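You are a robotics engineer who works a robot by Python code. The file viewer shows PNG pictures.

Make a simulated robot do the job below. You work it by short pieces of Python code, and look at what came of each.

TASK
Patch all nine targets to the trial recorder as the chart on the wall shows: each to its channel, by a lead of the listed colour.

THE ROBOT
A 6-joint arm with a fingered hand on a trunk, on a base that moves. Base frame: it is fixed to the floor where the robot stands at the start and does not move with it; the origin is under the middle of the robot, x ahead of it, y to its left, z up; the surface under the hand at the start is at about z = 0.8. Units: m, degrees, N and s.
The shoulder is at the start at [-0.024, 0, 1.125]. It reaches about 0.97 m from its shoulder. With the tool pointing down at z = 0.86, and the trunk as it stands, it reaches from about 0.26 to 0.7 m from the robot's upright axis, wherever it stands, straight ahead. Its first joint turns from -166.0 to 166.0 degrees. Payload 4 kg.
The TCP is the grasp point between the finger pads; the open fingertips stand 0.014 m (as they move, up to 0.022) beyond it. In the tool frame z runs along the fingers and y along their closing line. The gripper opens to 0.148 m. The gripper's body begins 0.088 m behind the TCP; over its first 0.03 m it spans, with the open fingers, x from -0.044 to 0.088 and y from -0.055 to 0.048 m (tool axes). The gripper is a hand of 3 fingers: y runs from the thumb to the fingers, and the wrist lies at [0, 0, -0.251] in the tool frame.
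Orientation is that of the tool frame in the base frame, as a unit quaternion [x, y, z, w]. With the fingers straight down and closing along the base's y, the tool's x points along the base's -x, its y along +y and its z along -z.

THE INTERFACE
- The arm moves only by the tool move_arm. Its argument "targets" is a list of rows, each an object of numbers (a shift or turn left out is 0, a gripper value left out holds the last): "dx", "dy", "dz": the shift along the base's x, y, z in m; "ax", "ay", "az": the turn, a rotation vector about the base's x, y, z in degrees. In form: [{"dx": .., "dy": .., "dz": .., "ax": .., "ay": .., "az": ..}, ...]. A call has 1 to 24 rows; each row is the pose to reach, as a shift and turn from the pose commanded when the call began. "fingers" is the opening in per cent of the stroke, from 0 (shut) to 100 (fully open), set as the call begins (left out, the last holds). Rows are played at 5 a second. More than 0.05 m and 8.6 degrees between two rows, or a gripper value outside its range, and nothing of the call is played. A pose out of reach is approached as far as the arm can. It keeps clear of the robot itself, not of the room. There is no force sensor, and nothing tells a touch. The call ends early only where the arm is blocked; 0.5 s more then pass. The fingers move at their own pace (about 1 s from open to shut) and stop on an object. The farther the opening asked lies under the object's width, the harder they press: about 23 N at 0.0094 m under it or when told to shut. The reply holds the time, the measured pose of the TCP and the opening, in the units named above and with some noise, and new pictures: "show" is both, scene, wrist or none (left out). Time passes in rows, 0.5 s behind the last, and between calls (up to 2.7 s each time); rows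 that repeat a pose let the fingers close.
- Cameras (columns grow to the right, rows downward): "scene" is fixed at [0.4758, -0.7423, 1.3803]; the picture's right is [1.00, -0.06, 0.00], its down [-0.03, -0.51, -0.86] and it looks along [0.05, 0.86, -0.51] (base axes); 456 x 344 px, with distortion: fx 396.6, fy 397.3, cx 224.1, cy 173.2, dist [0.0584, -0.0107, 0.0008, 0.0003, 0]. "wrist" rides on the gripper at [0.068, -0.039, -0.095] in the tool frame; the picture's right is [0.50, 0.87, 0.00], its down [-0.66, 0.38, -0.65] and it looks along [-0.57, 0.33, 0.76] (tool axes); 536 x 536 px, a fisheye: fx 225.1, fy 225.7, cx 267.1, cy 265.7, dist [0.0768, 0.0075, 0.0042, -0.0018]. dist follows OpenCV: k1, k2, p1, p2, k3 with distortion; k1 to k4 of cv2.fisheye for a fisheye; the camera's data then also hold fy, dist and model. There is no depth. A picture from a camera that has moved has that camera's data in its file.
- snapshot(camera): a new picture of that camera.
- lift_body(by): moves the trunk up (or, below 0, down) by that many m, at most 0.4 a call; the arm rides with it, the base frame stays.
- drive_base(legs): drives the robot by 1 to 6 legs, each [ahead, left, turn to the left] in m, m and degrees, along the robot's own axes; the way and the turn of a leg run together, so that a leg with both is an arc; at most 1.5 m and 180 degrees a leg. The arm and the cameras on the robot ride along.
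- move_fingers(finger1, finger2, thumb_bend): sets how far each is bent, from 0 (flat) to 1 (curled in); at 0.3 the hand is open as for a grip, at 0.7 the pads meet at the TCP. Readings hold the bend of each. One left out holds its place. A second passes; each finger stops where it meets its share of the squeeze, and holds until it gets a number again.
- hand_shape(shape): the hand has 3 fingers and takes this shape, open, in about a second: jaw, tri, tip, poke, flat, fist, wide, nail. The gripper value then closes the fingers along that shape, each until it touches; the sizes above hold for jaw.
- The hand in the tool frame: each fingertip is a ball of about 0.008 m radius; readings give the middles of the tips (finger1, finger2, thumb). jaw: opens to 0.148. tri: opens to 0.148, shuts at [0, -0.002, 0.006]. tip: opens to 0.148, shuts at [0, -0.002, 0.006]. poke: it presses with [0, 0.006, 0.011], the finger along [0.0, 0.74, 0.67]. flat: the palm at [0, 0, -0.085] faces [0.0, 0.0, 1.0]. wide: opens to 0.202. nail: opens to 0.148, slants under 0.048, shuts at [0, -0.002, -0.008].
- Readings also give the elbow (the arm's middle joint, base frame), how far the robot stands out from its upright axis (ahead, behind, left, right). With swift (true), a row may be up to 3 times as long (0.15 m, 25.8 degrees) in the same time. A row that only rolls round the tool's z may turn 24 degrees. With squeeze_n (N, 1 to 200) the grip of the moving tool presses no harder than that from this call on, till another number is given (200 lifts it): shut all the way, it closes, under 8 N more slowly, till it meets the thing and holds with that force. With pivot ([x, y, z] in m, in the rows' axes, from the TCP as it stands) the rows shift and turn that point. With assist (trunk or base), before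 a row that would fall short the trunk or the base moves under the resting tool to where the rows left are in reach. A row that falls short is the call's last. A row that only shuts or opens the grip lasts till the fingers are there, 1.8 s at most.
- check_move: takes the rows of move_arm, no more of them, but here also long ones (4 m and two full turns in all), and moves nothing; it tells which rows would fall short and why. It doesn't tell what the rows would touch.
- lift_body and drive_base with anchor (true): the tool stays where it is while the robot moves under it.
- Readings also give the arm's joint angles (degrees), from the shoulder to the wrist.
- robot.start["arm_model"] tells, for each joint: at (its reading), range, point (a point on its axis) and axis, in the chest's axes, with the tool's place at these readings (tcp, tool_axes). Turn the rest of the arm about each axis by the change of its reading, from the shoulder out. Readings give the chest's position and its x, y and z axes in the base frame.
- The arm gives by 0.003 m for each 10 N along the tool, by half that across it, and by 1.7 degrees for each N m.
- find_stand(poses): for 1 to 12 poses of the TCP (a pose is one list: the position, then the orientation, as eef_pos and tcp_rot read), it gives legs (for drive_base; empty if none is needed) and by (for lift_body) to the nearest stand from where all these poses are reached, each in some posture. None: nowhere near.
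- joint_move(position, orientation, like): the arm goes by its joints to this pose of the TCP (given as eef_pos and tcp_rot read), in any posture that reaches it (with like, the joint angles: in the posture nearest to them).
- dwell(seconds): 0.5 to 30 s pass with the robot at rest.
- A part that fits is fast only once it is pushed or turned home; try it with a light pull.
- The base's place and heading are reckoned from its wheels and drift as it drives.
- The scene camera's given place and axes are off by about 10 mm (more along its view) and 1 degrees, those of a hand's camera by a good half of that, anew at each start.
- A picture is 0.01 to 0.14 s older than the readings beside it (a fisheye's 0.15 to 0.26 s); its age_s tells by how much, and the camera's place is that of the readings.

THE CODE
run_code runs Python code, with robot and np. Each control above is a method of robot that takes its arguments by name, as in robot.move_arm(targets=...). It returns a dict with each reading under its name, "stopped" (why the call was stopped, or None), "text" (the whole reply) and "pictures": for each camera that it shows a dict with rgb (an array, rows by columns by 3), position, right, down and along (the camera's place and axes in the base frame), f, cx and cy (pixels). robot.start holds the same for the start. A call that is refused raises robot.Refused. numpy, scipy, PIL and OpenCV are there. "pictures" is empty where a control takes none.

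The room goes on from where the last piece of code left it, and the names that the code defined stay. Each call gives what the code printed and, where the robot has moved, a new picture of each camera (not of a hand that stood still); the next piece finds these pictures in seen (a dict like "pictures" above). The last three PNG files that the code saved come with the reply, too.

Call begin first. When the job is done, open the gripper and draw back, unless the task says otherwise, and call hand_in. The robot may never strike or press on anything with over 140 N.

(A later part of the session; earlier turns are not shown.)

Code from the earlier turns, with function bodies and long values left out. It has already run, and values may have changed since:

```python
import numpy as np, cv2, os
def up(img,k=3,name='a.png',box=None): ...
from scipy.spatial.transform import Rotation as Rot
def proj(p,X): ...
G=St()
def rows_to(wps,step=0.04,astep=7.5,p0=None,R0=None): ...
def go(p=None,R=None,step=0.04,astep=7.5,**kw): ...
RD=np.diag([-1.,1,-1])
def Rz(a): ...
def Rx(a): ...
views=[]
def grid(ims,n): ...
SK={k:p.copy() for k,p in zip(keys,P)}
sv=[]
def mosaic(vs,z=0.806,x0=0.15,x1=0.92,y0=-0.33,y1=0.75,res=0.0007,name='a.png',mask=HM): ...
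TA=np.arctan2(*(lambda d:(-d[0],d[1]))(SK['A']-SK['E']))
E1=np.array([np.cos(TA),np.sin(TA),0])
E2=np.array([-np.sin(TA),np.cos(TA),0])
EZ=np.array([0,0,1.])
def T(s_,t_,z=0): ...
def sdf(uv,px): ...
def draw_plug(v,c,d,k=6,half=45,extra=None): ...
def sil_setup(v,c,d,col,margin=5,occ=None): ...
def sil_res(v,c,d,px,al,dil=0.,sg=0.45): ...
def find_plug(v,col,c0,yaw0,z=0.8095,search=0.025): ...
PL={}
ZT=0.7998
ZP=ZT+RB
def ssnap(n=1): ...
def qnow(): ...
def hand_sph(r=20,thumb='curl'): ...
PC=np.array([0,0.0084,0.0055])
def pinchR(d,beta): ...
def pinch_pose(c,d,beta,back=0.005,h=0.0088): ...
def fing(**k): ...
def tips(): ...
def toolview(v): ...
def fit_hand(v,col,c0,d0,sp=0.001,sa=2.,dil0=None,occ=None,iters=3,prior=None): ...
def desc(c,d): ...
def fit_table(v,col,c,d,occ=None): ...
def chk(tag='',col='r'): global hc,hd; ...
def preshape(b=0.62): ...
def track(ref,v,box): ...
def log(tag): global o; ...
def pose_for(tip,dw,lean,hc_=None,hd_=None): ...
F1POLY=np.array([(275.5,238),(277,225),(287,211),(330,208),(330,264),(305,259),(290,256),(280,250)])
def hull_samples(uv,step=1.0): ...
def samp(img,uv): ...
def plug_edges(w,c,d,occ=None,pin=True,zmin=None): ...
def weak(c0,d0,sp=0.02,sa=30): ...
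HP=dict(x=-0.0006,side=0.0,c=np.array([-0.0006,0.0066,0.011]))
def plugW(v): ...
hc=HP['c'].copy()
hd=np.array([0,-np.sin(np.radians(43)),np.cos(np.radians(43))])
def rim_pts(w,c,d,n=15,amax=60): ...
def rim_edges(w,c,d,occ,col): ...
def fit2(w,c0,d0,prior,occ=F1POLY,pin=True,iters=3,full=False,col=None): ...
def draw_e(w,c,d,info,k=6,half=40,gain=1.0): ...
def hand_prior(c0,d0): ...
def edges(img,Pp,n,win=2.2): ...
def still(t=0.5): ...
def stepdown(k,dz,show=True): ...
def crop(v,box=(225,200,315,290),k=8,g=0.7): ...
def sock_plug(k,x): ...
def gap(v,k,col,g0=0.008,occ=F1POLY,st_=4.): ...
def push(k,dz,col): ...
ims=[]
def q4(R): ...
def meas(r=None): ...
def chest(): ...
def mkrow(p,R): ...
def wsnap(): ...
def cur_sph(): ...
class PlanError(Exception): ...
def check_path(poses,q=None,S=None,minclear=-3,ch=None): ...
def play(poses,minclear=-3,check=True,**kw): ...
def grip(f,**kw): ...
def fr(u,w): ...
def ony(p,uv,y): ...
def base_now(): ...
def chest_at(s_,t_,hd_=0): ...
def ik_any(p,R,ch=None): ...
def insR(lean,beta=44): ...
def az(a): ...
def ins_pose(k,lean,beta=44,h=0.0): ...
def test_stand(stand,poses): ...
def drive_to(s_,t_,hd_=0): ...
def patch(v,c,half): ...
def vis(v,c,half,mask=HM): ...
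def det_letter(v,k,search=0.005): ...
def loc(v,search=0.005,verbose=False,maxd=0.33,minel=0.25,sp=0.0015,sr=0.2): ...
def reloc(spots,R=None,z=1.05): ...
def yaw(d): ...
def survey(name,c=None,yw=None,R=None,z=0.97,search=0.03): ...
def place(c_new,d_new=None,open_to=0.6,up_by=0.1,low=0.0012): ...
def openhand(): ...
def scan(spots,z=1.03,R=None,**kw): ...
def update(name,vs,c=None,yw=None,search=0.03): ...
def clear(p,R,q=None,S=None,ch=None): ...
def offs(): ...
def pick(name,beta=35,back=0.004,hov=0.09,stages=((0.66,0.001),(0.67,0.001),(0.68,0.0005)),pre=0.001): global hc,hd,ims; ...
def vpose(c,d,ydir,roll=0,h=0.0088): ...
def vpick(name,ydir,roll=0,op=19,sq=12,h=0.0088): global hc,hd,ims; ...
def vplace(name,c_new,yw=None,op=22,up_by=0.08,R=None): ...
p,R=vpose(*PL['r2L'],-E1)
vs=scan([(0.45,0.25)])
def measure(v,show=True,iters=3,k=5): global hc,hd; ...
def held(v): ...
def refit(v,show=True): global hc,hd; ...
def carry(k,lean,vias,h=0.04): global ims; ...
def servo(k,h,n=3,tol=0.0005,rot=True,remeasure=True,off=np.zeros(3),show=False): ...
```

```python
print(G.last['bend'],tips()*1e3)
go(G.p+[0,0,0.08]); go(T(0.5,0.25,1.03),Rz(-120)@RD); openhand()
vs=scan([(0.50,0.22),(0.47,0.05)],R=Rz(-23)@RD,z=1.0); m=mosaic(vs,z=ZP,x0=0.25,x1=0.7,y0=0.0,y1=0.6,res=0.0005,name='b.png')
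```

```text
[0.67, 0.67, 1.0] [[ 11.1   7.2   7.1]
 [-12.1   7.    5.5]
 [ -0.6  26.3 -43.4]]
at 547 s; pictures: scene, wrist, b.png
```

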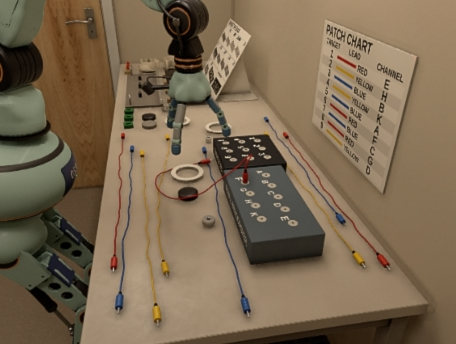

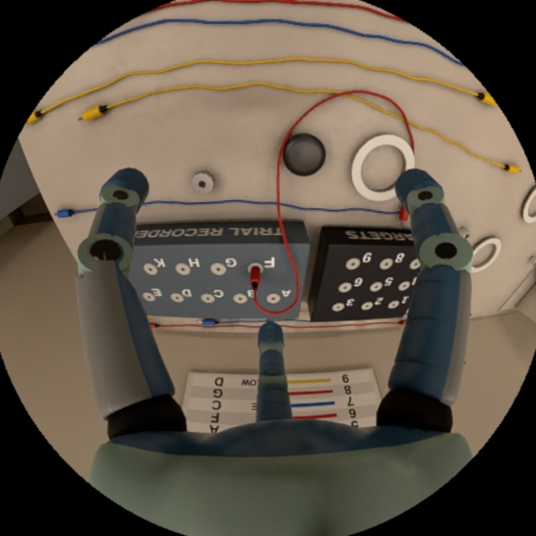

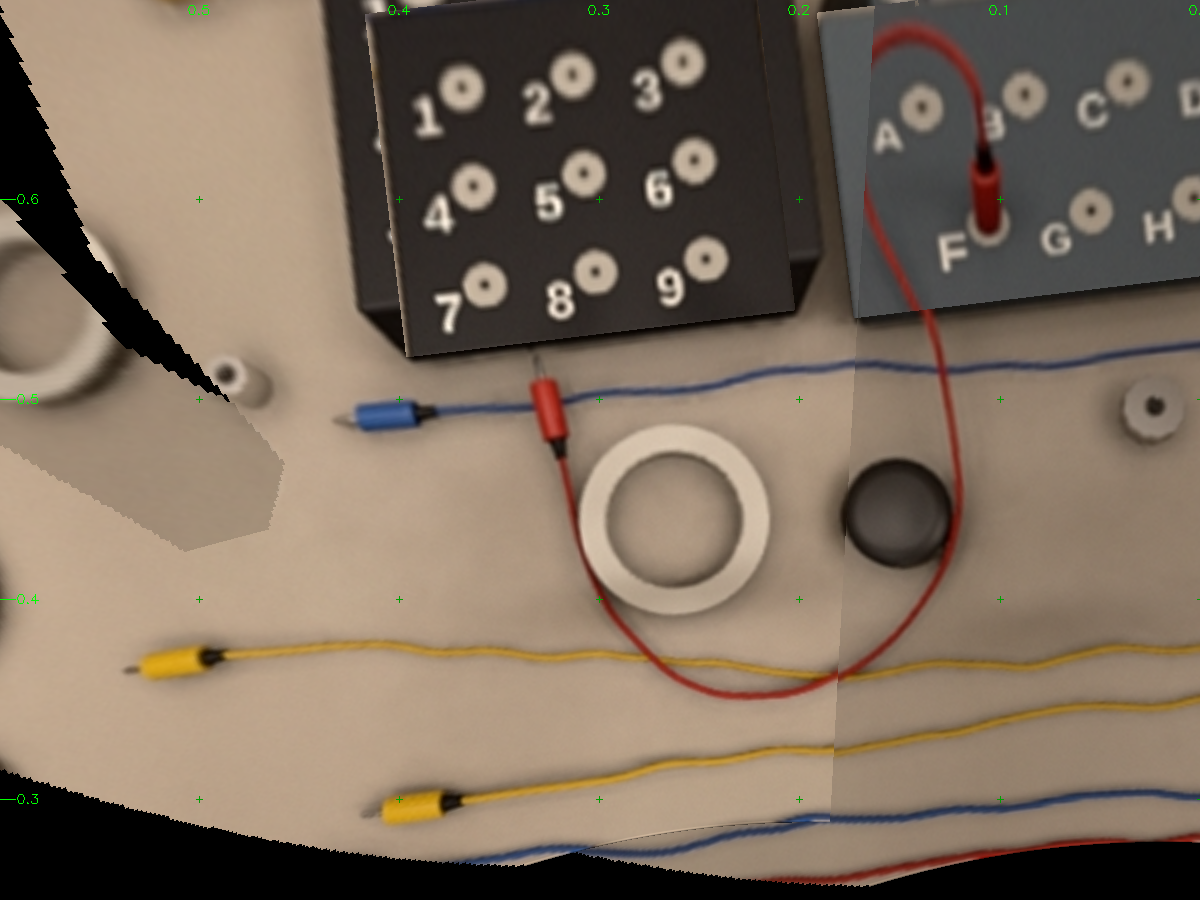

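```python
update('r2L',vs,(0.495,0.325),yw=10); update('b2L',vs); update('y1L',vs); update('y2L',vs)
G.cur='r2L'
for b in (50,60,70):
    p,R=pinch_pose(*PL['r2L'],b,0.005); print(b,clear(p,R,S=hand_sph(22)),ik_any(p,R))
print(qnow())
```

```text
r2L [0.4937 0.325 ] st [0.5292 0.2633] 13.8 0.14
b2L [0.4922 0.4054] st [0.5374 0.3432] 95.5 0.08
y1L [0.2967 0.3914] st [0.3417 0.3529] 98.4 0.11
y2L [0.369 0.51 ] st [0.4277 0.4619] 99.2 0.14
50 {'c2': (-6, 7), 'table': (9, 7), 'tar': (33, 9), 'b2L': (38, 19)} (array([  2.0685,  38.7312, 137.3587,  -8.5428, -43.5714, 172.    ]), np.float64(0.039767545173595494))
60 {'c2': (-2, 7), 'table': (12, 7), 'tar': (28, 24), 'b2L': (38, 18)} (array([   1.1711,   35.1613,  132.2824,   -9.7372,  -25.0115, -172.    ]), np.float64(0.03129493546615405))
70 {'c2': (1, 7), 'table': (14, 7), 'tar': (18, 24), 'b2L': (38, 18)} (array([  0.334 ,  34.0989, 125.5924, 160.5839,   7.45  ,  12.5873]), np.float64(6.5449784986857415e-06))
[ 27.4  16.3 109.6   4.8  47.5 -90.6]
at 547 s; pictures: none, as the robot has not moved
```

```python
c,d=PL['r2L']; R=pinchR(-d,90); pc=np.r_[(c-d*0.005)[:2],ZT+0.0105]; p=pc-R@PC
print(clear(p,R,S=hand_sph(24)),ik_any(p,R))
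go(T(0.5,0.25,1.0),Rz(-70)@RD); preshape(0.615); go(squeeze_n=14)
go(p+[0,0,0.09],R); go(p+[0,0,0.015],R,step=0.02); v=still(); err=v['tcp']-G.p; print(err); ims=[draw_plug(v,c,d,k=4,half=60)]
go(p-err,R,step=0.005); v=still(); ims.append(draw_plug(v,c,d,k=4,half=60))
fing(finger1=0.72,finger2=0.72); print(tips()*1e3)
go(G.p+[0,0,0.008],step=0.004,check=False); v=still(); ims.append(draw_plug(v,c,d,k=4,half=60)); up(grid(ims,3),1,'a.png')
```

```text
{'tar': (7, 14), 'c2': (15, 19), 'table': (19, 7), 'b2L': (29, 6)} (array([ -0.7401,  36.7082, 112.1805,  -0.2407,  23.6249,  -5.8317]), np.float64(4.167630332706659e-06))
[-0.0013  0.0016 -0.0007]
[[ 13.6   6.1   7.3]
 [-13.7   4.4   7.9]
 [  0.3  27.7 -38.4]]
at 560 s; pictures: scene, wrist, a.png
```

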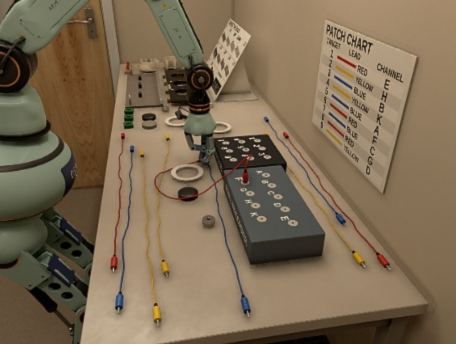

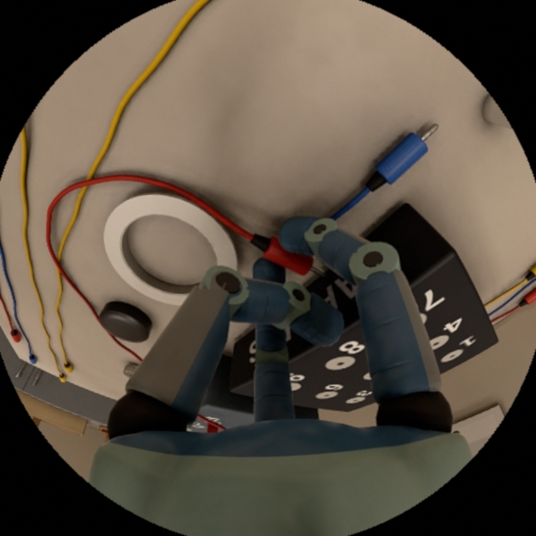

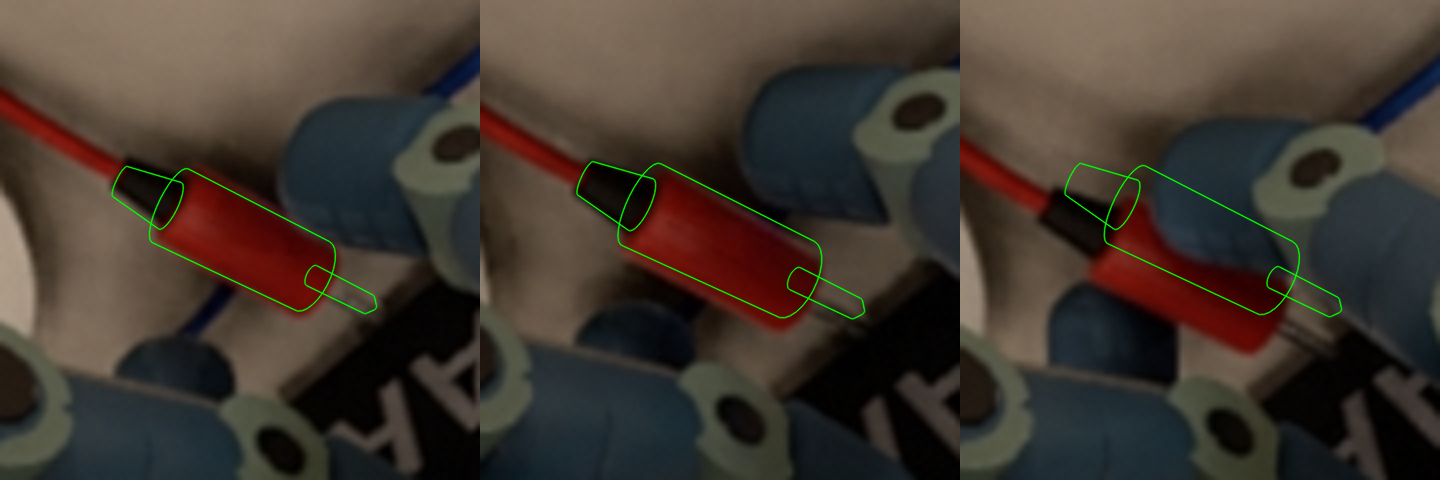

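```python
go(G.p+[-0.02,0.02,0],step=0.008); go(np.r_[0.437,0.372,G.p[2]],Rz(30)@G.R,step=0.008,astep=4)
go(G.p+[0,0,-0.0095],step=0.004,check=False); fing(finger1=0.6,finger2=0.6); go(G.p+[0,0,0.012],check=False); go(G.p+[0,0,0.12])
go(T(0.5,0.3,1.0),Rz(-23)@RD); openhand()
vs=scan([(0.50,0.28)],z=0.98); update('r2L',vs,(0.445,0.38),yw=45); m=mosaic(vs,z=ZP,x0=0.25,x1=0.7,y0=0.0,y1=0.6,res=0.0006,name='b.png')
# box edges from the early calibrated views
def edge_profile(v,a,b,n,zt):
    f=np.linspace(0,1,40); t=np.arange(-0.008,0.008,0.0002); X=(a+(b-a)*f[:,None])[:,None]+t[None,:,None]*n; X[...,2]=zt
    g=samp(v['rgb'].astype(np.float32),proj(v,X.reshape(-1,3)).reshape(40,len(t),2)).sum(2).mean(0); dg=abs(np.gradient(g)); return t[dg.argmax()],dg.max()
for nm,a,b,n,zt in [('tar front',T(0.566,0.16),T(0.566,0.31),E1,0.8542),('tar left',T(0.58,0.331),T(0.72,0.331),E2,0.8542),('tar rear',T(0.738,0.16),T(0.738,0.31),E1,0.8542),('rec front',T(0.558,-0.15),T(0.558,0.08),E1,0.8643),('rec right',T(0.57,-0.189),T(0.70,-0.189),E2,0.8643),('rec rear',T(0.712,-0.15),T(0.712,0.08),E1,0.8643)]:
    print(nm,[(round(x*1e3,1)) for x,g in [edge_profile(w,a,b,n,zt) for w in views[:14]+sv if vis(w,(a+b)/2+EZ*zt,0.01) and np.linalg.norm((a+b)/2+EZ*zt-w['position'])<0.35] if g>4])
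```

```text
r2L [0.4427 0.3804] st [0.4852 0.3243] 46.0 0.09
tar front [np.float64(-6.8), np.float64(-6.2), np.float64(-1.6), np.float64(-0.8), np.float64(-5.4), np.float64(-1.2), np.float64(-3.8), np.float64(-1.0)]
tar left [np.float64(-0.0), np.float64(1.0), np.float64(-0.0), np.float64(-1.0), np.float64(4.0), np.float64(1.8)]
tar rear [np.float64(3.2), np.float64(4.4), np.float64(3.8), np.float64(3.6)]
rec front [np.float64(-6.4), np.float64(-8.0), np.float64(-4.2), np.float64(-1.4), np.float64(-0.6), np.float64(-6.6), np.float64(-0.8), np.float64(-1.4), np.float64(-6.4), np.float64(-1.4), np.float64(-3.0), np.float64(0.2)]
rec right [np.float64(-0.6), np.float64(-0.2), np.float64(-1.0), np.float64(-1.8), np.float64(-3.4)]
rec rear [np.float64(1.8), np.float64(1.8), np.float64(1.4), np.float64(1.4), np.float64(2.2), np.float64(2.8), np.float64(3.2), np.float64(1.8), np.float64(2.0), np.float64(2.6), np.float64(3.0)]
at 570 s; pictures: scene, wrist, b.png
```

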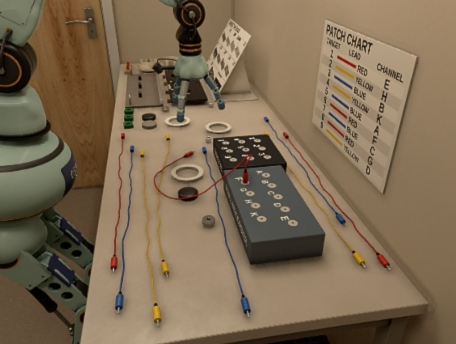

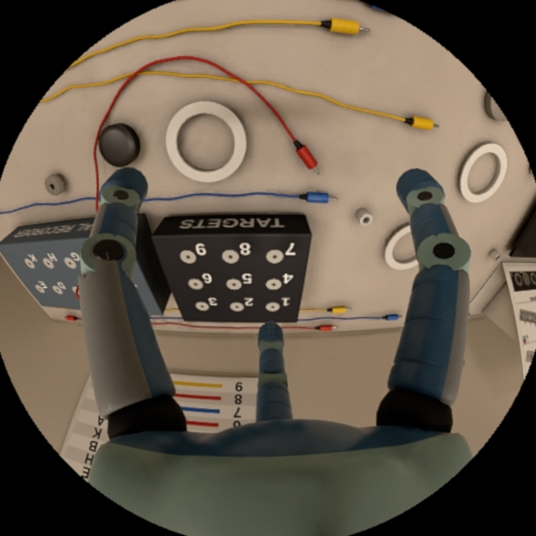

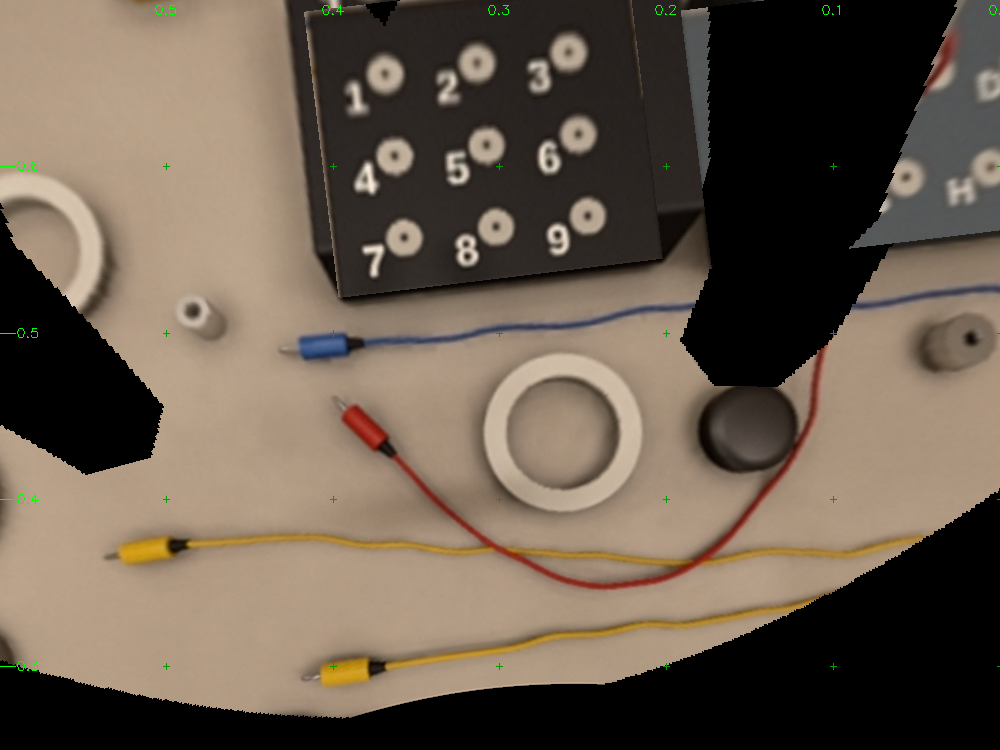

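```python
BOX=[(T(0.6355,-0.0412),(0.0785,0.1483),TA,0.8643),(T(0.6533,0.2335),(0.0883,0.0977),TA,0.8542)]
def vpose(c,d,ydir=None,roll=0,h=0.0088,back=0.0):
    y=np.cross(EZ,d); y=y if (ydir is None or y@ydir>0) else -y; z=-EZ; R=np.array([np.cross(y,z),y,z]).T
    if roll: a=np.cross(z,np.cross(EZ,d)*np.sign(np.cross(EZ,d)@E1)); R=Rot.from_rotvec(a*np.radians(roll)).as_matrix()@R
    return np.r_[(c-d*back)[:2],ZT+h]-R@np.array([0,-0.004,0.006]),R
def vpick(name,ydir=None,roll=0,op=19,sq=15,h=0.0085,back=0.0015,z=ZP):
    global hc,hd,ims
    col=name[0]; c,d=PL[name]; G.cur=name; ims=[]
    p,R=vpose(c,d,ydir,roll,h,back); grip(34); go(p+[0,0,0.07],R)
    go(p+[0,0,0.02],R,step=0.02); v=still(); o=fit_table(v,col,c,d)
    if o[2]>0.2:
        o=find_plug(v,col,c,yaw(d),z=ZP) or o
    c,d=o[:2]; ims.append(draw_plug(v,c,d,k=4,half=50)); print(' fit',c,round(yaw(d),1),np.round(o[2:],2))
    if o[2]>0.22: up(ims[-1],2,'a.png'); raise PlanError('poor fit')
    p,R=vpose(c,d,ydir,roll,h,back); err=v['tcp']-G.p; grip(op)
    go(p-err+[0,0,0.012],R); go(p-err,R,step=0.004,minclear=-8); v=still(); print(' at',np.round((v['tcp']-p)*1e3,1)); ims.append(draw_plug(v,c,d,k=4,half=50))
    if abs(v['tcp'][2]-p[2])>0.0011: go(G.p+[0,0,(p[2]-v['tcp'][2])*0.7],check=False)
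    grip(0,squeeze_n=sq); v=still(); o=fit_table(v,col,c,d); hc=(c-v['tcp'])@v['Rt']; hd=d@v['Rt']; print(' closed',G.last['width'],np.round(tips().ravel()*1e3,1))
    go(G.p+[0,0,0.015],step=0.004,check=False); v=still(); print(' lifted',G.last['width'],np.round(tips().ravel()*1e3,1),np.round(hc*1e3,1),np.round(hd,2))
    HP['col']=col
    ims.append(draw_plug(toolview(v),hc,hd,k=4,half=50)); up(grid(ims,3),1,'a.png')
go(T(0.5,0.3,0.97),Rz(20)@RD); vpick('r2L')
def pivot_pose(tip,n,a,gam,L):
    """n: horizontal direction into the box; a: the plug's pitch down; gam: the hand's lean over the box"""
    y=np.cross(EZ,n); g=np.radians(gam); z=-EZ*np.cos(g)-n*np.sin(g); R=np.array([np.cross(y,z),y,z]).T
    d=n*np.cos(np.radians(a))-EZ*np.sin(np.radians(a)); return tip-d*L-R@GC,R
GC=np.array([0,hc[1],hc[2]]); L=0.028-hc[0]; print(GC,L)
tipP=T(0.565-0.001,0.295,0.8542-0.008)
for a,g in ((35,35),(60,20),(90,0)):
    p,R=pivot_pose(tipP,E1,a,g,L); print(clear(p,R,S=hand_sph(12,'same')),ik_any(p,R)[0])
```

```text
fit [0.4424 0.3799 0.8063] 45.8 [0.12 0.01]
 at [ 0.1 -0.2  1. ]
 closed 0.0147 [ 10.    8.1   5.   -7.9   6.8   2.9   0.5 -15.5   6.3]
 lifted 0.0138 [  9.4   6.3   3.3  -7.6   6.6   4.3   0.4 -16.    5.7] [-1.5 -3.8  9.1] [-1. -0.  0.]
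[ 0.     -0.0038  0.0091] 0.029522396028627544
{'tar': (3, 18), 'table': (58, 29), 'c2': (70, 29), 'c3': (98, 15)} [ -3.8621  54.1892  68.5808   1.8503  84.6864 -86.6504]
{'tar': (10, 19), 'table': (67, 29), 'c2': (81, 29), 'c3': (106, 19)} [ -4.2402  43.2918  84.2222   1.0503  64.9644 -86.1981]
{'tar': (17, 19), 'table': (71, 29), 'c2': (91, 29), 'c3': (110, 9)} [ -4.8934  32.8506 102.2452  -1.0524  37.4463 -84.2011]
at 584 s; pictures: scene, wrist, a.png
```

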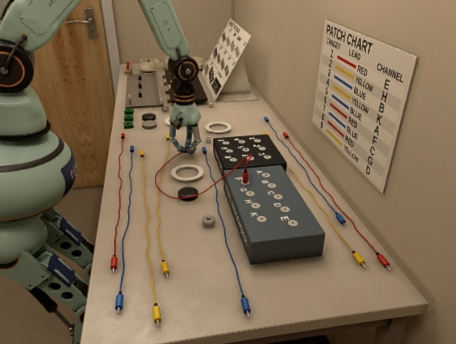

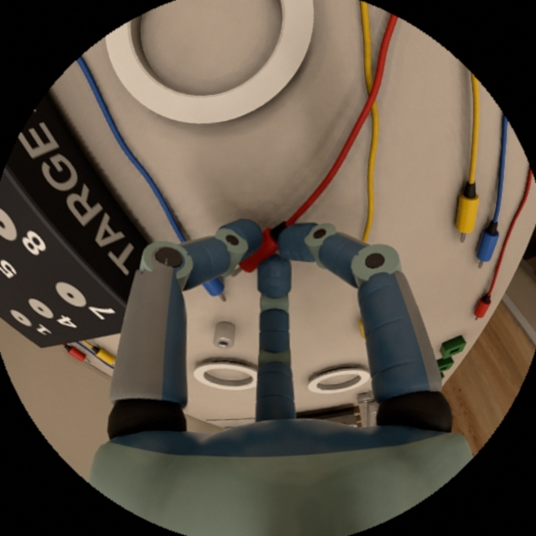

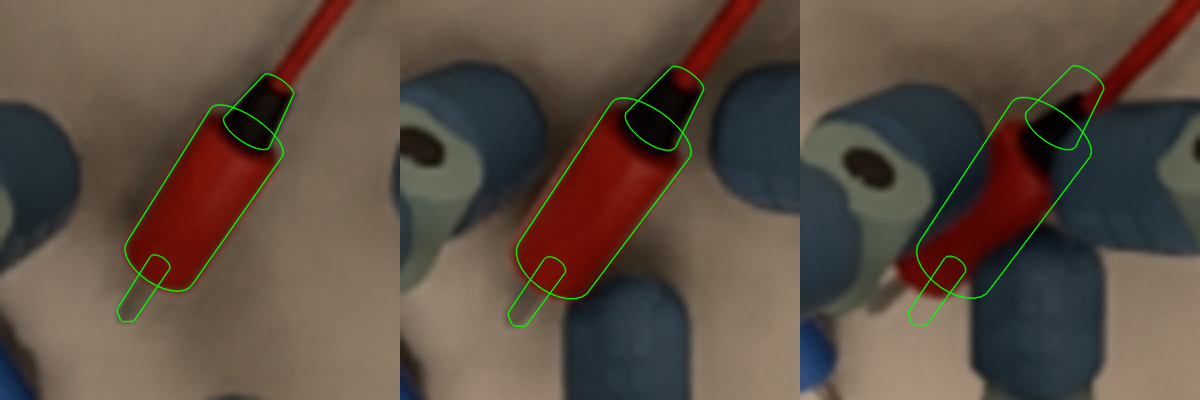

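```python
go(G.p+[0,0,-0.0145],step=0.004,check=False); grip(34); go(G.p+[0,0,0.015],check=False)
v=still(); o=find_plug(v,'r',PL['r2L'][0],46,z=ZP); print(o); PL['r2L']=o[:2]
VC=np.array([0,-0.0115,0.006])
def vpose(c,d,ydir=None,roll=0,h=0.0088,back=0.0):
    y=np.cross(EZ,d); y=y if (ydir is None or y@ydir>0) else -y; z=-EZ; R=np.array([np.cross(y,z),y,z]).T
    if roll: a=np.cross(z,np.cross(EZ,d)*np.sign(np.cross(EZ,d)@E1)); R=Rot.from_rotvec(a*np.radians(roll)).as_matrix()@R
    return np.r_[(c-d*back)[:2],ZT+h]-R@VC,R
def occ_v(px):
    return (sdf(np.array([(250,262),(262,254),(282,254),(292,264),(292,320),(250,320)]),px)<1)|(sdf(np.array([(273,238),(277,226),(290,216),(330,216),(330,262),(285,256)]),px)<1)
def vpick(name,ydir=None,roll=0,sq=20,h=0.0085,back=0.001,hov=0.07,fb=0.69,tb=0.54):
    global hc,hd,ims
    col=name[0]; c,d=PL[name]; G.cur=name; ims=[]
    p,R=vpose(c,d,ydir,roll,h,back)
    if hov: go(p+[0,0,hov],R)
    fing(finger1=0.55,finger2=0.55,thumb_bend=0.45)
    go(p+[0,0,0.02],R,step=0.02); v=still(); o=fit_table(v,col,c,d)
    if o[2]>0.2:
        o=find_plug(v,col,c,yaw(d),z=ZP) or o
    c,d=o[:2]; ims.append(draw_plug(v,c,d,k=4,half=50)); print(' fit',c,round(yaw(d),1),np.round(o[2:],2))
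    if o[2]>0.22: up(ims[-1],2,'a.png'); raise PlanError('poor fit')
    PL[name]=(c,d); p,R=vpose(c,d,ydir,roll,h,back); err=v['tcp']-G.p; fing(finger1=fb,finger2=fb,thumb_bend=tb); print(' pre',np.round(tips().ravel()*1e3,1))
    side=R[:,1]*np.array([1,1,0])*0.002
    go(p-err+side+[0,0,0.012],R); go(p-err+side,R,step=0.004,minclear=-8); v=still(); e=p-v['tcp']; print(' at',np.round((e+side)*1e3,1))
    go(G.p+np.r_[-side[:2],np.clip(e[2],-0.002,0.002)*0.7],check=False,squeeze_n=sq); v=still(); ims.append(draw_plug(v,c,d,k=4,half=50))
    hc=(c-v['tcp'])@v['Rt']; hd=d@v['Rt']
    fing(thumb_bend=0.72); print(' closed',np.round(tips().ravel()*1e3,1))
    go(G.p+[0,0,0.015],step=0.004,check=False); v=still(); print(' lifted',np.round(tips().ravel()*1e3,1),np.round(hc*1e3,1),np.round(hd,2))
    hc[1]=tips()[2,1]+0.0125; HP['col']=col
    ims.append(draw_plug(toolview(v),hc,hd,k=4,half=50)); up(grid(ims,3),1,'a.png'); return v
v=vpick('r2L',hov=0.03)
```

```text
(array([0.442 , 0.3868, 0.8063]), array([0.721 , 0.6929, 0.    ]), np.float64(0.12173535852523419), np.float64(0.09213324054586858))
 fit [0.4312 0.3966 0.8063] 51.4 [ 0.11 -0.08]
 pre [ 17.1   9.9   9.5 -18.5  11.3   8.2   0.  -38.    6.6]
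 at [ 1.5 -1.4 -9.9]
 closed [10.4 11.4  8.9  0.5  3.4 -1.  -0.3 -9.3  6.8]
 lifted [ 9.4  6.   6.9 -9.6  5.1  7.5 -0.4 -4.2  4.2] [ -0.8 -12.6  13.1] [-1. -0.  0.]
at 599 s; pictures: scene, wrist, a.png
```

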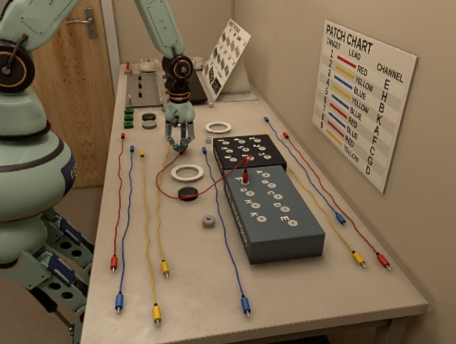

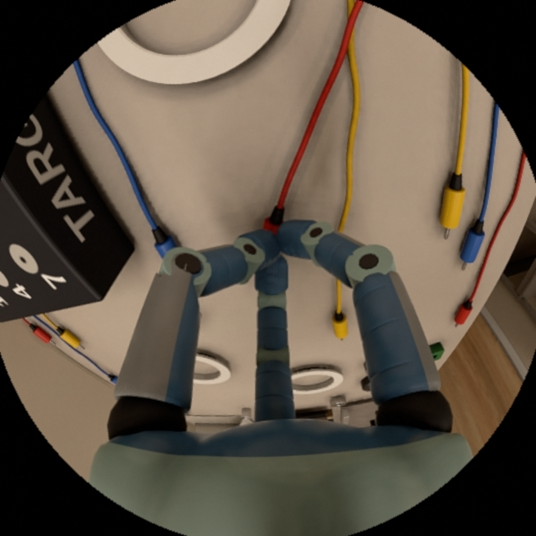

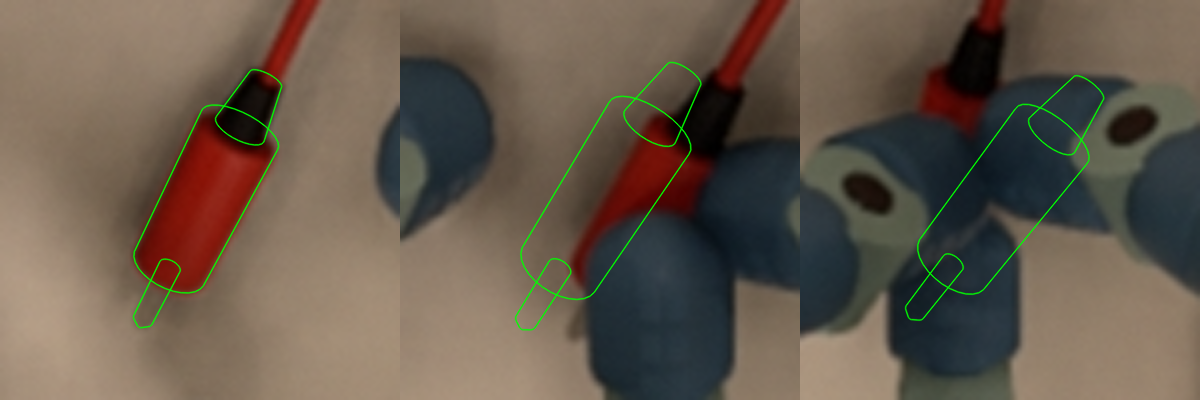

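```python
go(G.p+[0,0,0.03],check=False); openhand(); grip(50)
for i in range(4):
    v=still(1.0); o=find_plug(v,'r',PL['r2L'][0],55,z=ZP,search=0.035); print(o)
    if o: PL['r2L']=o[:2]
```

```text
(array([0.4227, 0.4048, 0.8063]), array([0.3673, 0.9301, 0.    ]), np.float64(0.10535994626997593), np.float64(-0.18850991276895773))
(array([0.4227, 0.4048, 0.8063]), array([0.3677, 0.9299, 0.    ]), np.float64(0.1033094683703589), np.float64(-0.19472142240701718))
(array([0.4227, 0.4048, 0.8063]), array([0.3683, 0.9297, 0.    ]), np.float64(0.10360393295551955), np.float64(-0.19574354694278423))
(array([0.4227, 0.4048, 0.8063]), array([0.3677, 0.9299, 0.    ]), np.float64(0.10403383261920836), np.float64(-0.19213642383150945))
at 607 s; pictures: scene, wrist
```

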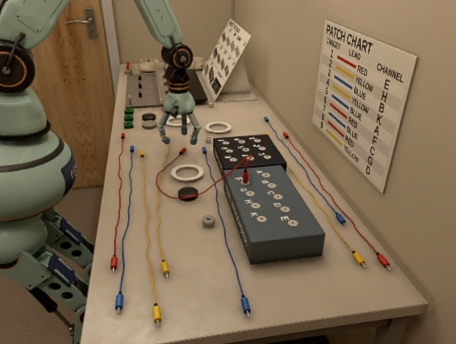

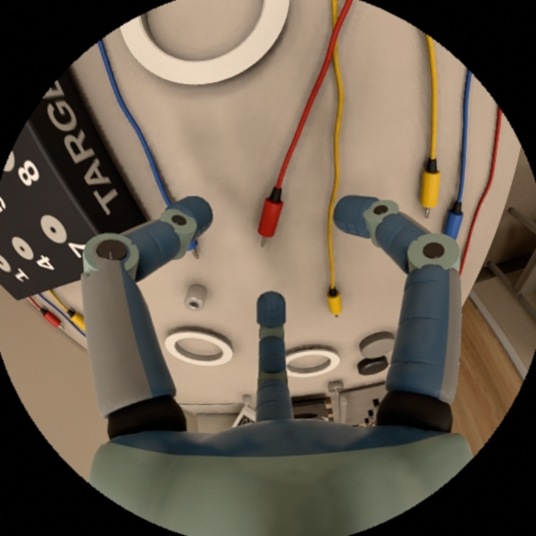

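```python
def fing2(**k):
    for i in range(4):
        fing(**k); b=G.last['bend']; tg=[k.get('finger1',b[0]),k.get('finger2',b[1]),k.get('thumb_bend',b[2])]
        if np.abs(np.array(b)-tg).max()<0.022: break
    return G.last
def vpick(name,ydir=None,roll=0,sq=20,h=0.0085,back=0.001,hov=0.07,fb=0.69,tb=0.54):
    global hc,hd,ims
    col=name[0]; c,d=PL[name]; G.cur=name; ims=[]
    p,R=vpose(c,d,ydir,roll,h,back)
    if hov: go(p+[0,0,hov],R)
    fing2(finger1=0.55,finger2=0.55,thumb_bend=0.48)
    go(p+[0,0,0.022],R,step=0.02); cl=None
    for i in range(6):
        v=still(); o=fit_table(v,col,c,d)
        if o[2]>0.2: o=find_plug(v,col,c,yaw(d),z=ZP) or o
        c,d=o[:2]; px=proj(v,c)[0]
        if cl is not None and np.linalg.norm(px-cl)<0.3: break
        cl=px
    ims.append(draw_plug(v,c,d,k=4,half=50)); print(' fit',c,round(yaw(d),1),np.round(o[2:],2),i)
    if o[2]>0.22 or i==5: up(ims[-1],2,'a.png'); raise PlanError('poor fit or rolling')
    PL[name]=(c,d); p,R=vpose(c,d,ydir,roll,h,back); err=v['tcp']-G.p; fing2(finger1=fb,finger2=fb,thumb_bend=tb); print(' pre',np.round(tips().ravel()*1e3,1))
    side=R[:,1]*np.array([1,1,0])*0.003
    go(p-err+side+[0,0,0.014],R); go(p-err+side+[0,0,0.005],R,step=0.004,minclear=-8)
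    if meas()[0][2]-G.p[2]>0.0025: go(G.p+[0,0,0.02],check=False); raise PlanError('blocked on the way down')
    go(p-err+side,R,step=0.003,minclear=-8); v=still(); e=p-v['tcp']; print(' at',np.round((e+side)*1e3,1))
    if e[2]<-0.003: go(G.p+[0,0,0.02],check=False); raise PlanError('blocked on the way down')
    go(G.p+np.r_[-side[:2],np.clip(e[2],-0.0015,0.0015)*0.7],check=False,squeeze_n=sq); v=still(); ims.append(draw_plug(v,c,d,k=4,half=50))
    hc=(c-v['tcp'])@v['Rt']; hd=d@v['Rt']
    fing(thumb_bend=0.72); still(); print(' closed',np.round(tips().ravel()*1e3,1))
    go(G.p+[0,0,0.015],step=0.004,check=False); v=still(); print(' lifted',np.round(tips().ravel()*1e3,1),np.round(hc*1e3,1),np.round(hd,2))
    hc[1]=tips()[2,1]+0.0125; HP['col']=col
    ims.append(draw_plug(toolview(v),hc,hd,k=4,half=50)); up(grid(ims,3),1,'a.png'); return v
v=vpick('r2L',hov=0.04)
```

```text
fit [0.4216 0.4034 0.8063] 68.4 [ 0.11 -0.21] 1
 pre [  7.6   5.4   6.1  -7.9   5.4   6.2  -0.5 -37.3   6.3]
 at [-0.6  0.  -0.4]
 closed [  8.7   5.5   5.9  -8.6   4.3   5.5   0.4 -18.4  10. ]
 lifted [  9.2   4.2   5.6  -8.9   4.1   5.7  -0.3 -19.9  10.9] [  0.6 -10.2   7.9] [-1.  0. -0.]
at 620 s; pictures: scene, wrist, a.png
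```

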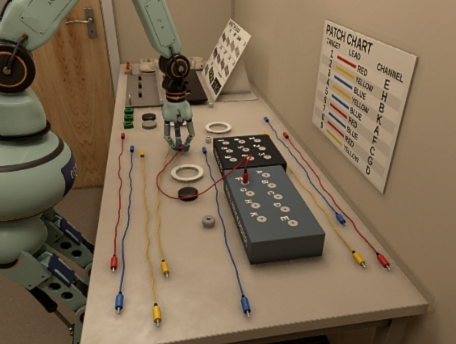

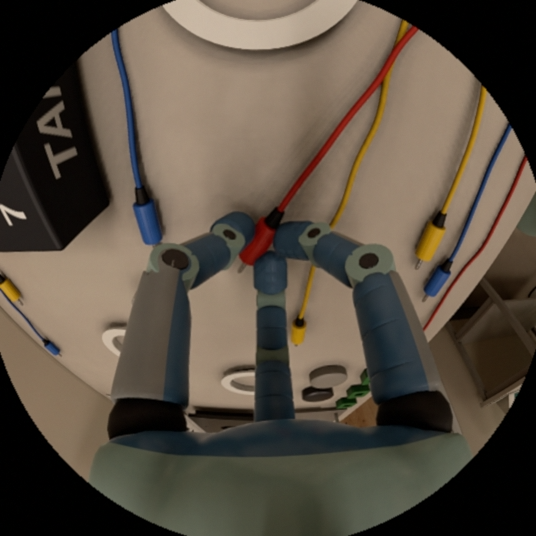

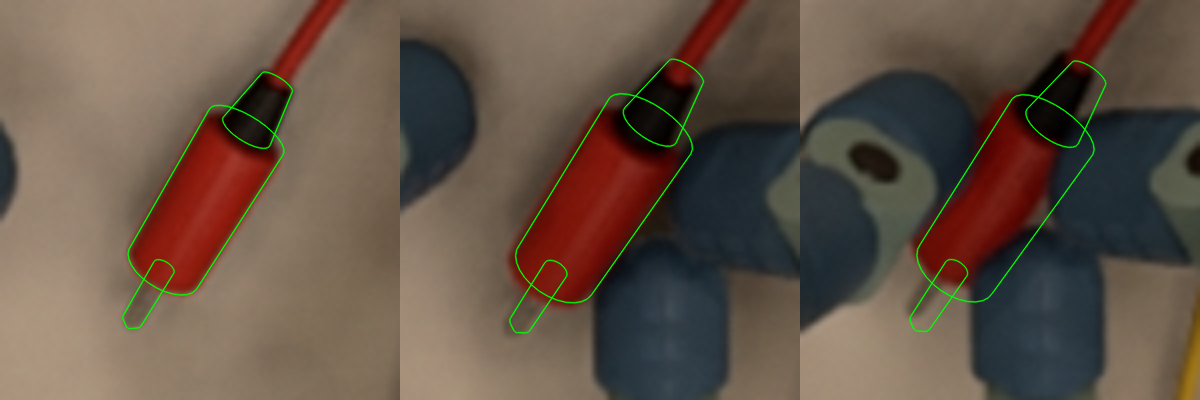

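```python
GC=np.array([0.0,-0.008,0.009]); L=0.0274; ims=[]; sims=[]
def scrop(X,half=30,k=6):
    sc=ssnap(); u=np.round(proj(sc,X)[0]).astype(int); im=cv2.copyMakeBorder(sc['rgb'],100,100,100,100,0)[u[1]+100-half:u[1]+100+half,u[0]+100-half:u[0]+100+half]
    return cv2.resize((255*(im/255.)**0.7).astype(np.uint8),(400,400),interpolation=cv2.INTER_CUBIC)
def shot(tag=''):
    v=loc(still()); ims.append(crop(v,(222,190,322,290),4)); sims.append(scrop(G.p)); print(tag,np.round(tips().ravel()*1e3,1),G.last['bend'],'err',np.round((v['tcp']-G.p)*1e3,1),len(v['loc'])); return v
p,R=pivot_pose(tipP-E1*0.008,E1,35,35,L)
go(G.p+[0,0,0.07],step=0.02); go(p+[0,0,0.04],R,step=0.02,astep=5); go(p,R,step=0.01); v=shot('start'); err=v['tcp']-G.p
p,R=pivot_pose(tipP,E1,35,35,L); go(p-err,R,step=0.004); v=shot('touch')
for f in (0.2,0.4):
    p,R=pivot_pose(tipP,E1,35+55*f,35-35*f,L); go(p-err,R,step=0.002,astep=2); v=shot(f)
up(np.vstack([np.hstack(ims),np.hstack(sims)]),1,'a.png')
```

```text
start [  7.9  11.1   7.9  -9.2  10.8   6.9   0.  -13.6   9. ] [0.67, 0.67, 0.7] err [ 0.5  1.2 -0.4] 9
touch [ 10.5   5.    6.7  -6.8   6.9   7.   -0.5 -18.2  11.9] [0.68, 0.69, 0.7] err [-0.5  1.4 -0.3] 9
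0.2 [ 10.5   3.1   6.8  -6.8   6.9   7.   -0.5 -18.2  11.9] [0.68, 0.69, 0.7] err [-1.2  1.5  0.3] 10
0.4 [ 9.3  4.8  5.8 -9.6  5.9  6.3 -1.  -5.2  6.1] [0.69, 0.69, 0.7] err [-0.1  1.6  0.2] 11
at 631 s; pictures: scene, wrist, a.png
```

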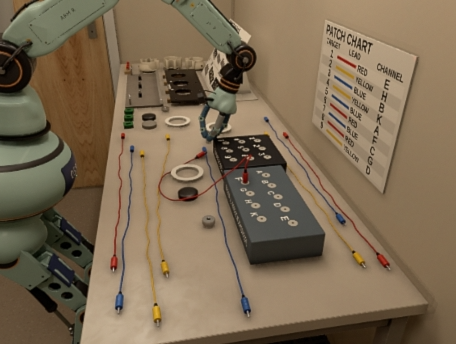

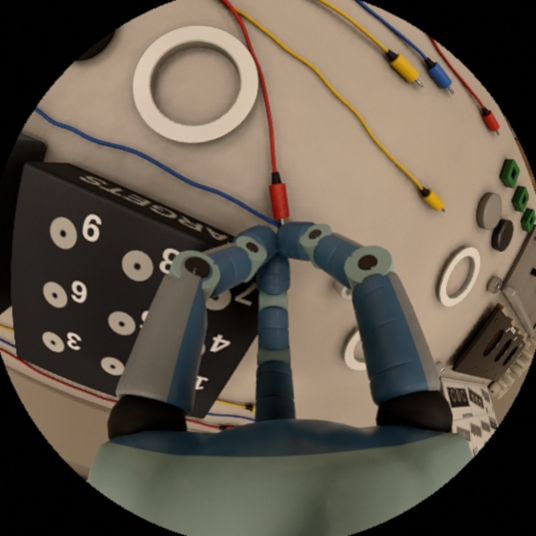

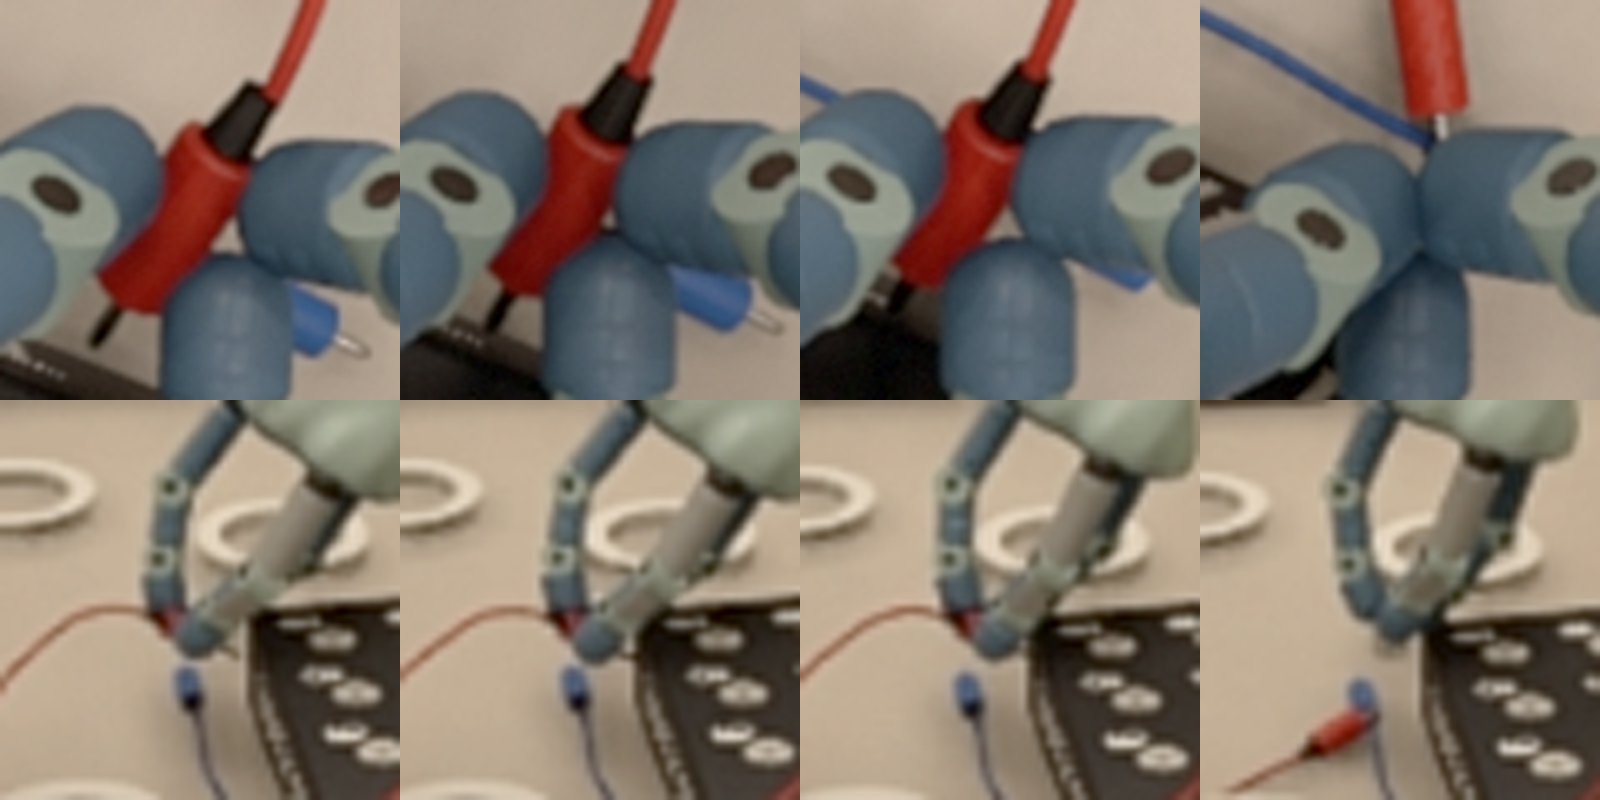

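```python
go(G.p+[-0.02,0,0.06],check=False); go(T(0.48,0.28,0.98),Rz(-23)@RD); openhand(); still(2)
vs=[still()]; update('r2L',vs,(0.47,0.36),yw=30); update('b2L',vs); m=mosaic(vs,z=ZP,x0=0.25,x1=0.7,y0=0.0,y1=0.6,res=0.0006,name='b.png')
VC=np.array([0,-0.004,0.006]); G.cur='r2L'
for yd in (None,-E2):
    p,R=vpose(*PL['r2L'],yd); print(clear(p,R,S=hand_sph(22,'same')),ik_any(p,R))
```

```text
r2L [0.4781 0.3705] st [0.5192 0.3102] 41.2 0.15
b2L [0.491  0.4059] st [0.5362 0.3439] 97.0 0.11
{'b2L': (-5, 19), 'table': (1, 29), 'tar': (8, 24), 'c2': (48, 27)} (array([  -7.2511,   37.4535,  111.1428,   -2.3226,   23.9941, -114.8414]), np.float64(4.4235555829613604e-07))
{'tar': (-14, 4), 'table': (1, 29), 'b2L': (10, 9), 'c2': (24, 16)} (array([ -6.393 ,  37.7307, 110.3719,  -2.0138,  24.4701,  64.0186]), np.float64(2.1003157156288647e-07))
at 638 s; pictures: scene, wrist, b.png
```

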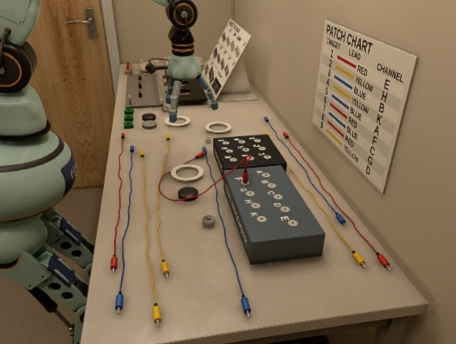

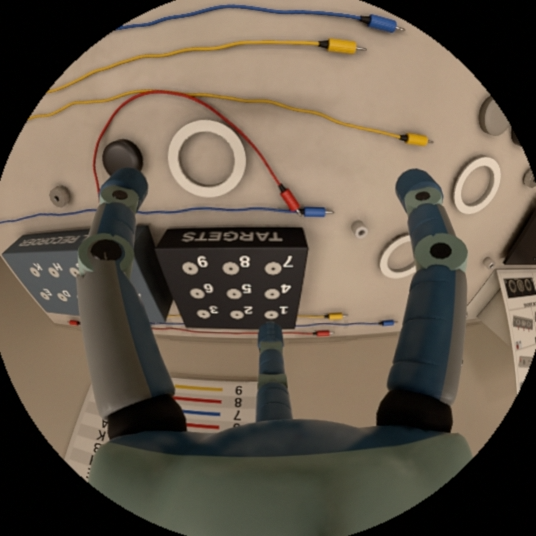

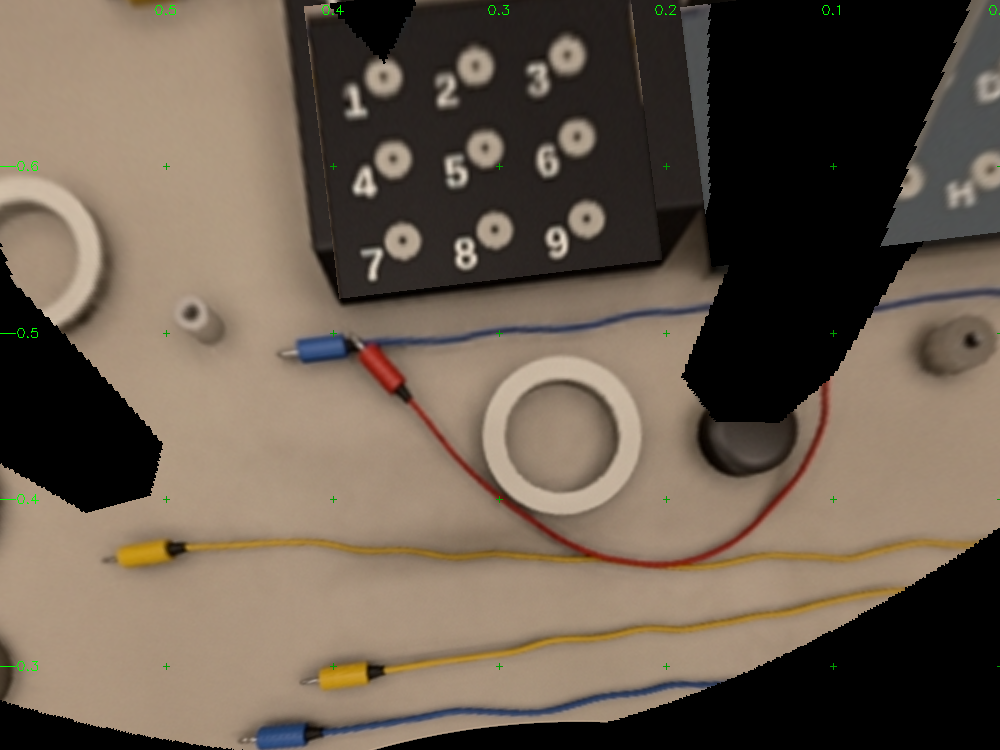

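```python
def drag(name,c_new,yw_new,flip=True,back=0.003,lift=0.006,h=0.0092,via=None):
    global ims
    c,d=PL[name]; G.cur=name; R=pinchR(-d if flip else d,90); p=np.r_[(c-d*back)[:2],ZT+h]-R@PC
    go(p+[0,0,0.09],R); preshape(0.615); go(squeeze_n=18)
    go(p+[0,0,0.016],R,step=0.02); v=still(); err=v['tcp']-G.p; ims=[draw_plug(v,c,d,k=4,half=50)]
    go(p-err,R,step=0.005,minclear=-6); v=still(); ims.append(draw_plug(v,c,d,k=4,half=50)); print(' at',np.round((v['tcp']-p)*1e3,1))
    fing(finger1=0.72,finger2=0.72); print(np.round(tips()[:2].ravel()*1e3,1))
    go(G.p+[0,0,lift],step=0.003,check=False); v=still(); ims.append(draw_plug(v,c+[0,0,lift],d,k=4,half=50)); up(grid(ims,3),1,'a.png')
    if via is not None: go(G.p+via,step=0.008)
    Rn=Rz(yw_new-yaw(d))@R; dn=Rz(yw_new-yaw(d))@d; pn=np.r_[(np.r_[c_new[:2],0]-dn*back)[:2],ZT+h]-Rn@PC-err
    go(pn+[0,0,lift],Rn,step=0.008,astep=4); go(pn,step=0.003,check=False); still(1)
    fing(finger1=0.62,finger2=0.62); still(1); go(G.p+[0,0,0.015],check=False); go(G.p+[0,0,0.06]); PL[name]=(np.r_[c_new[:2],ZP],dn)
drag('r2L',(0.425,0.402),68,back=0.004)
openhand(); grip(45); still(3); vs=[still()]; o=find_plug(vs[0],'r',PL['r2L'][0],68,z=ZP,search=0.035); print(o); PL['r2L']=o[:2]
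```

```text
at [-1.5  1.6 -0.4]
[  6.1   0.3   4.3 -18.1  10.1   7.5]
(array([0.4246, 0.395 , 0.8063]), array([0.4312, 0.9023, 0.    ]), np.float64(0.09521078028479238), np.float64(-0.0810863736523032))
at 665 s; pictures: scene, wrist, a.png
```

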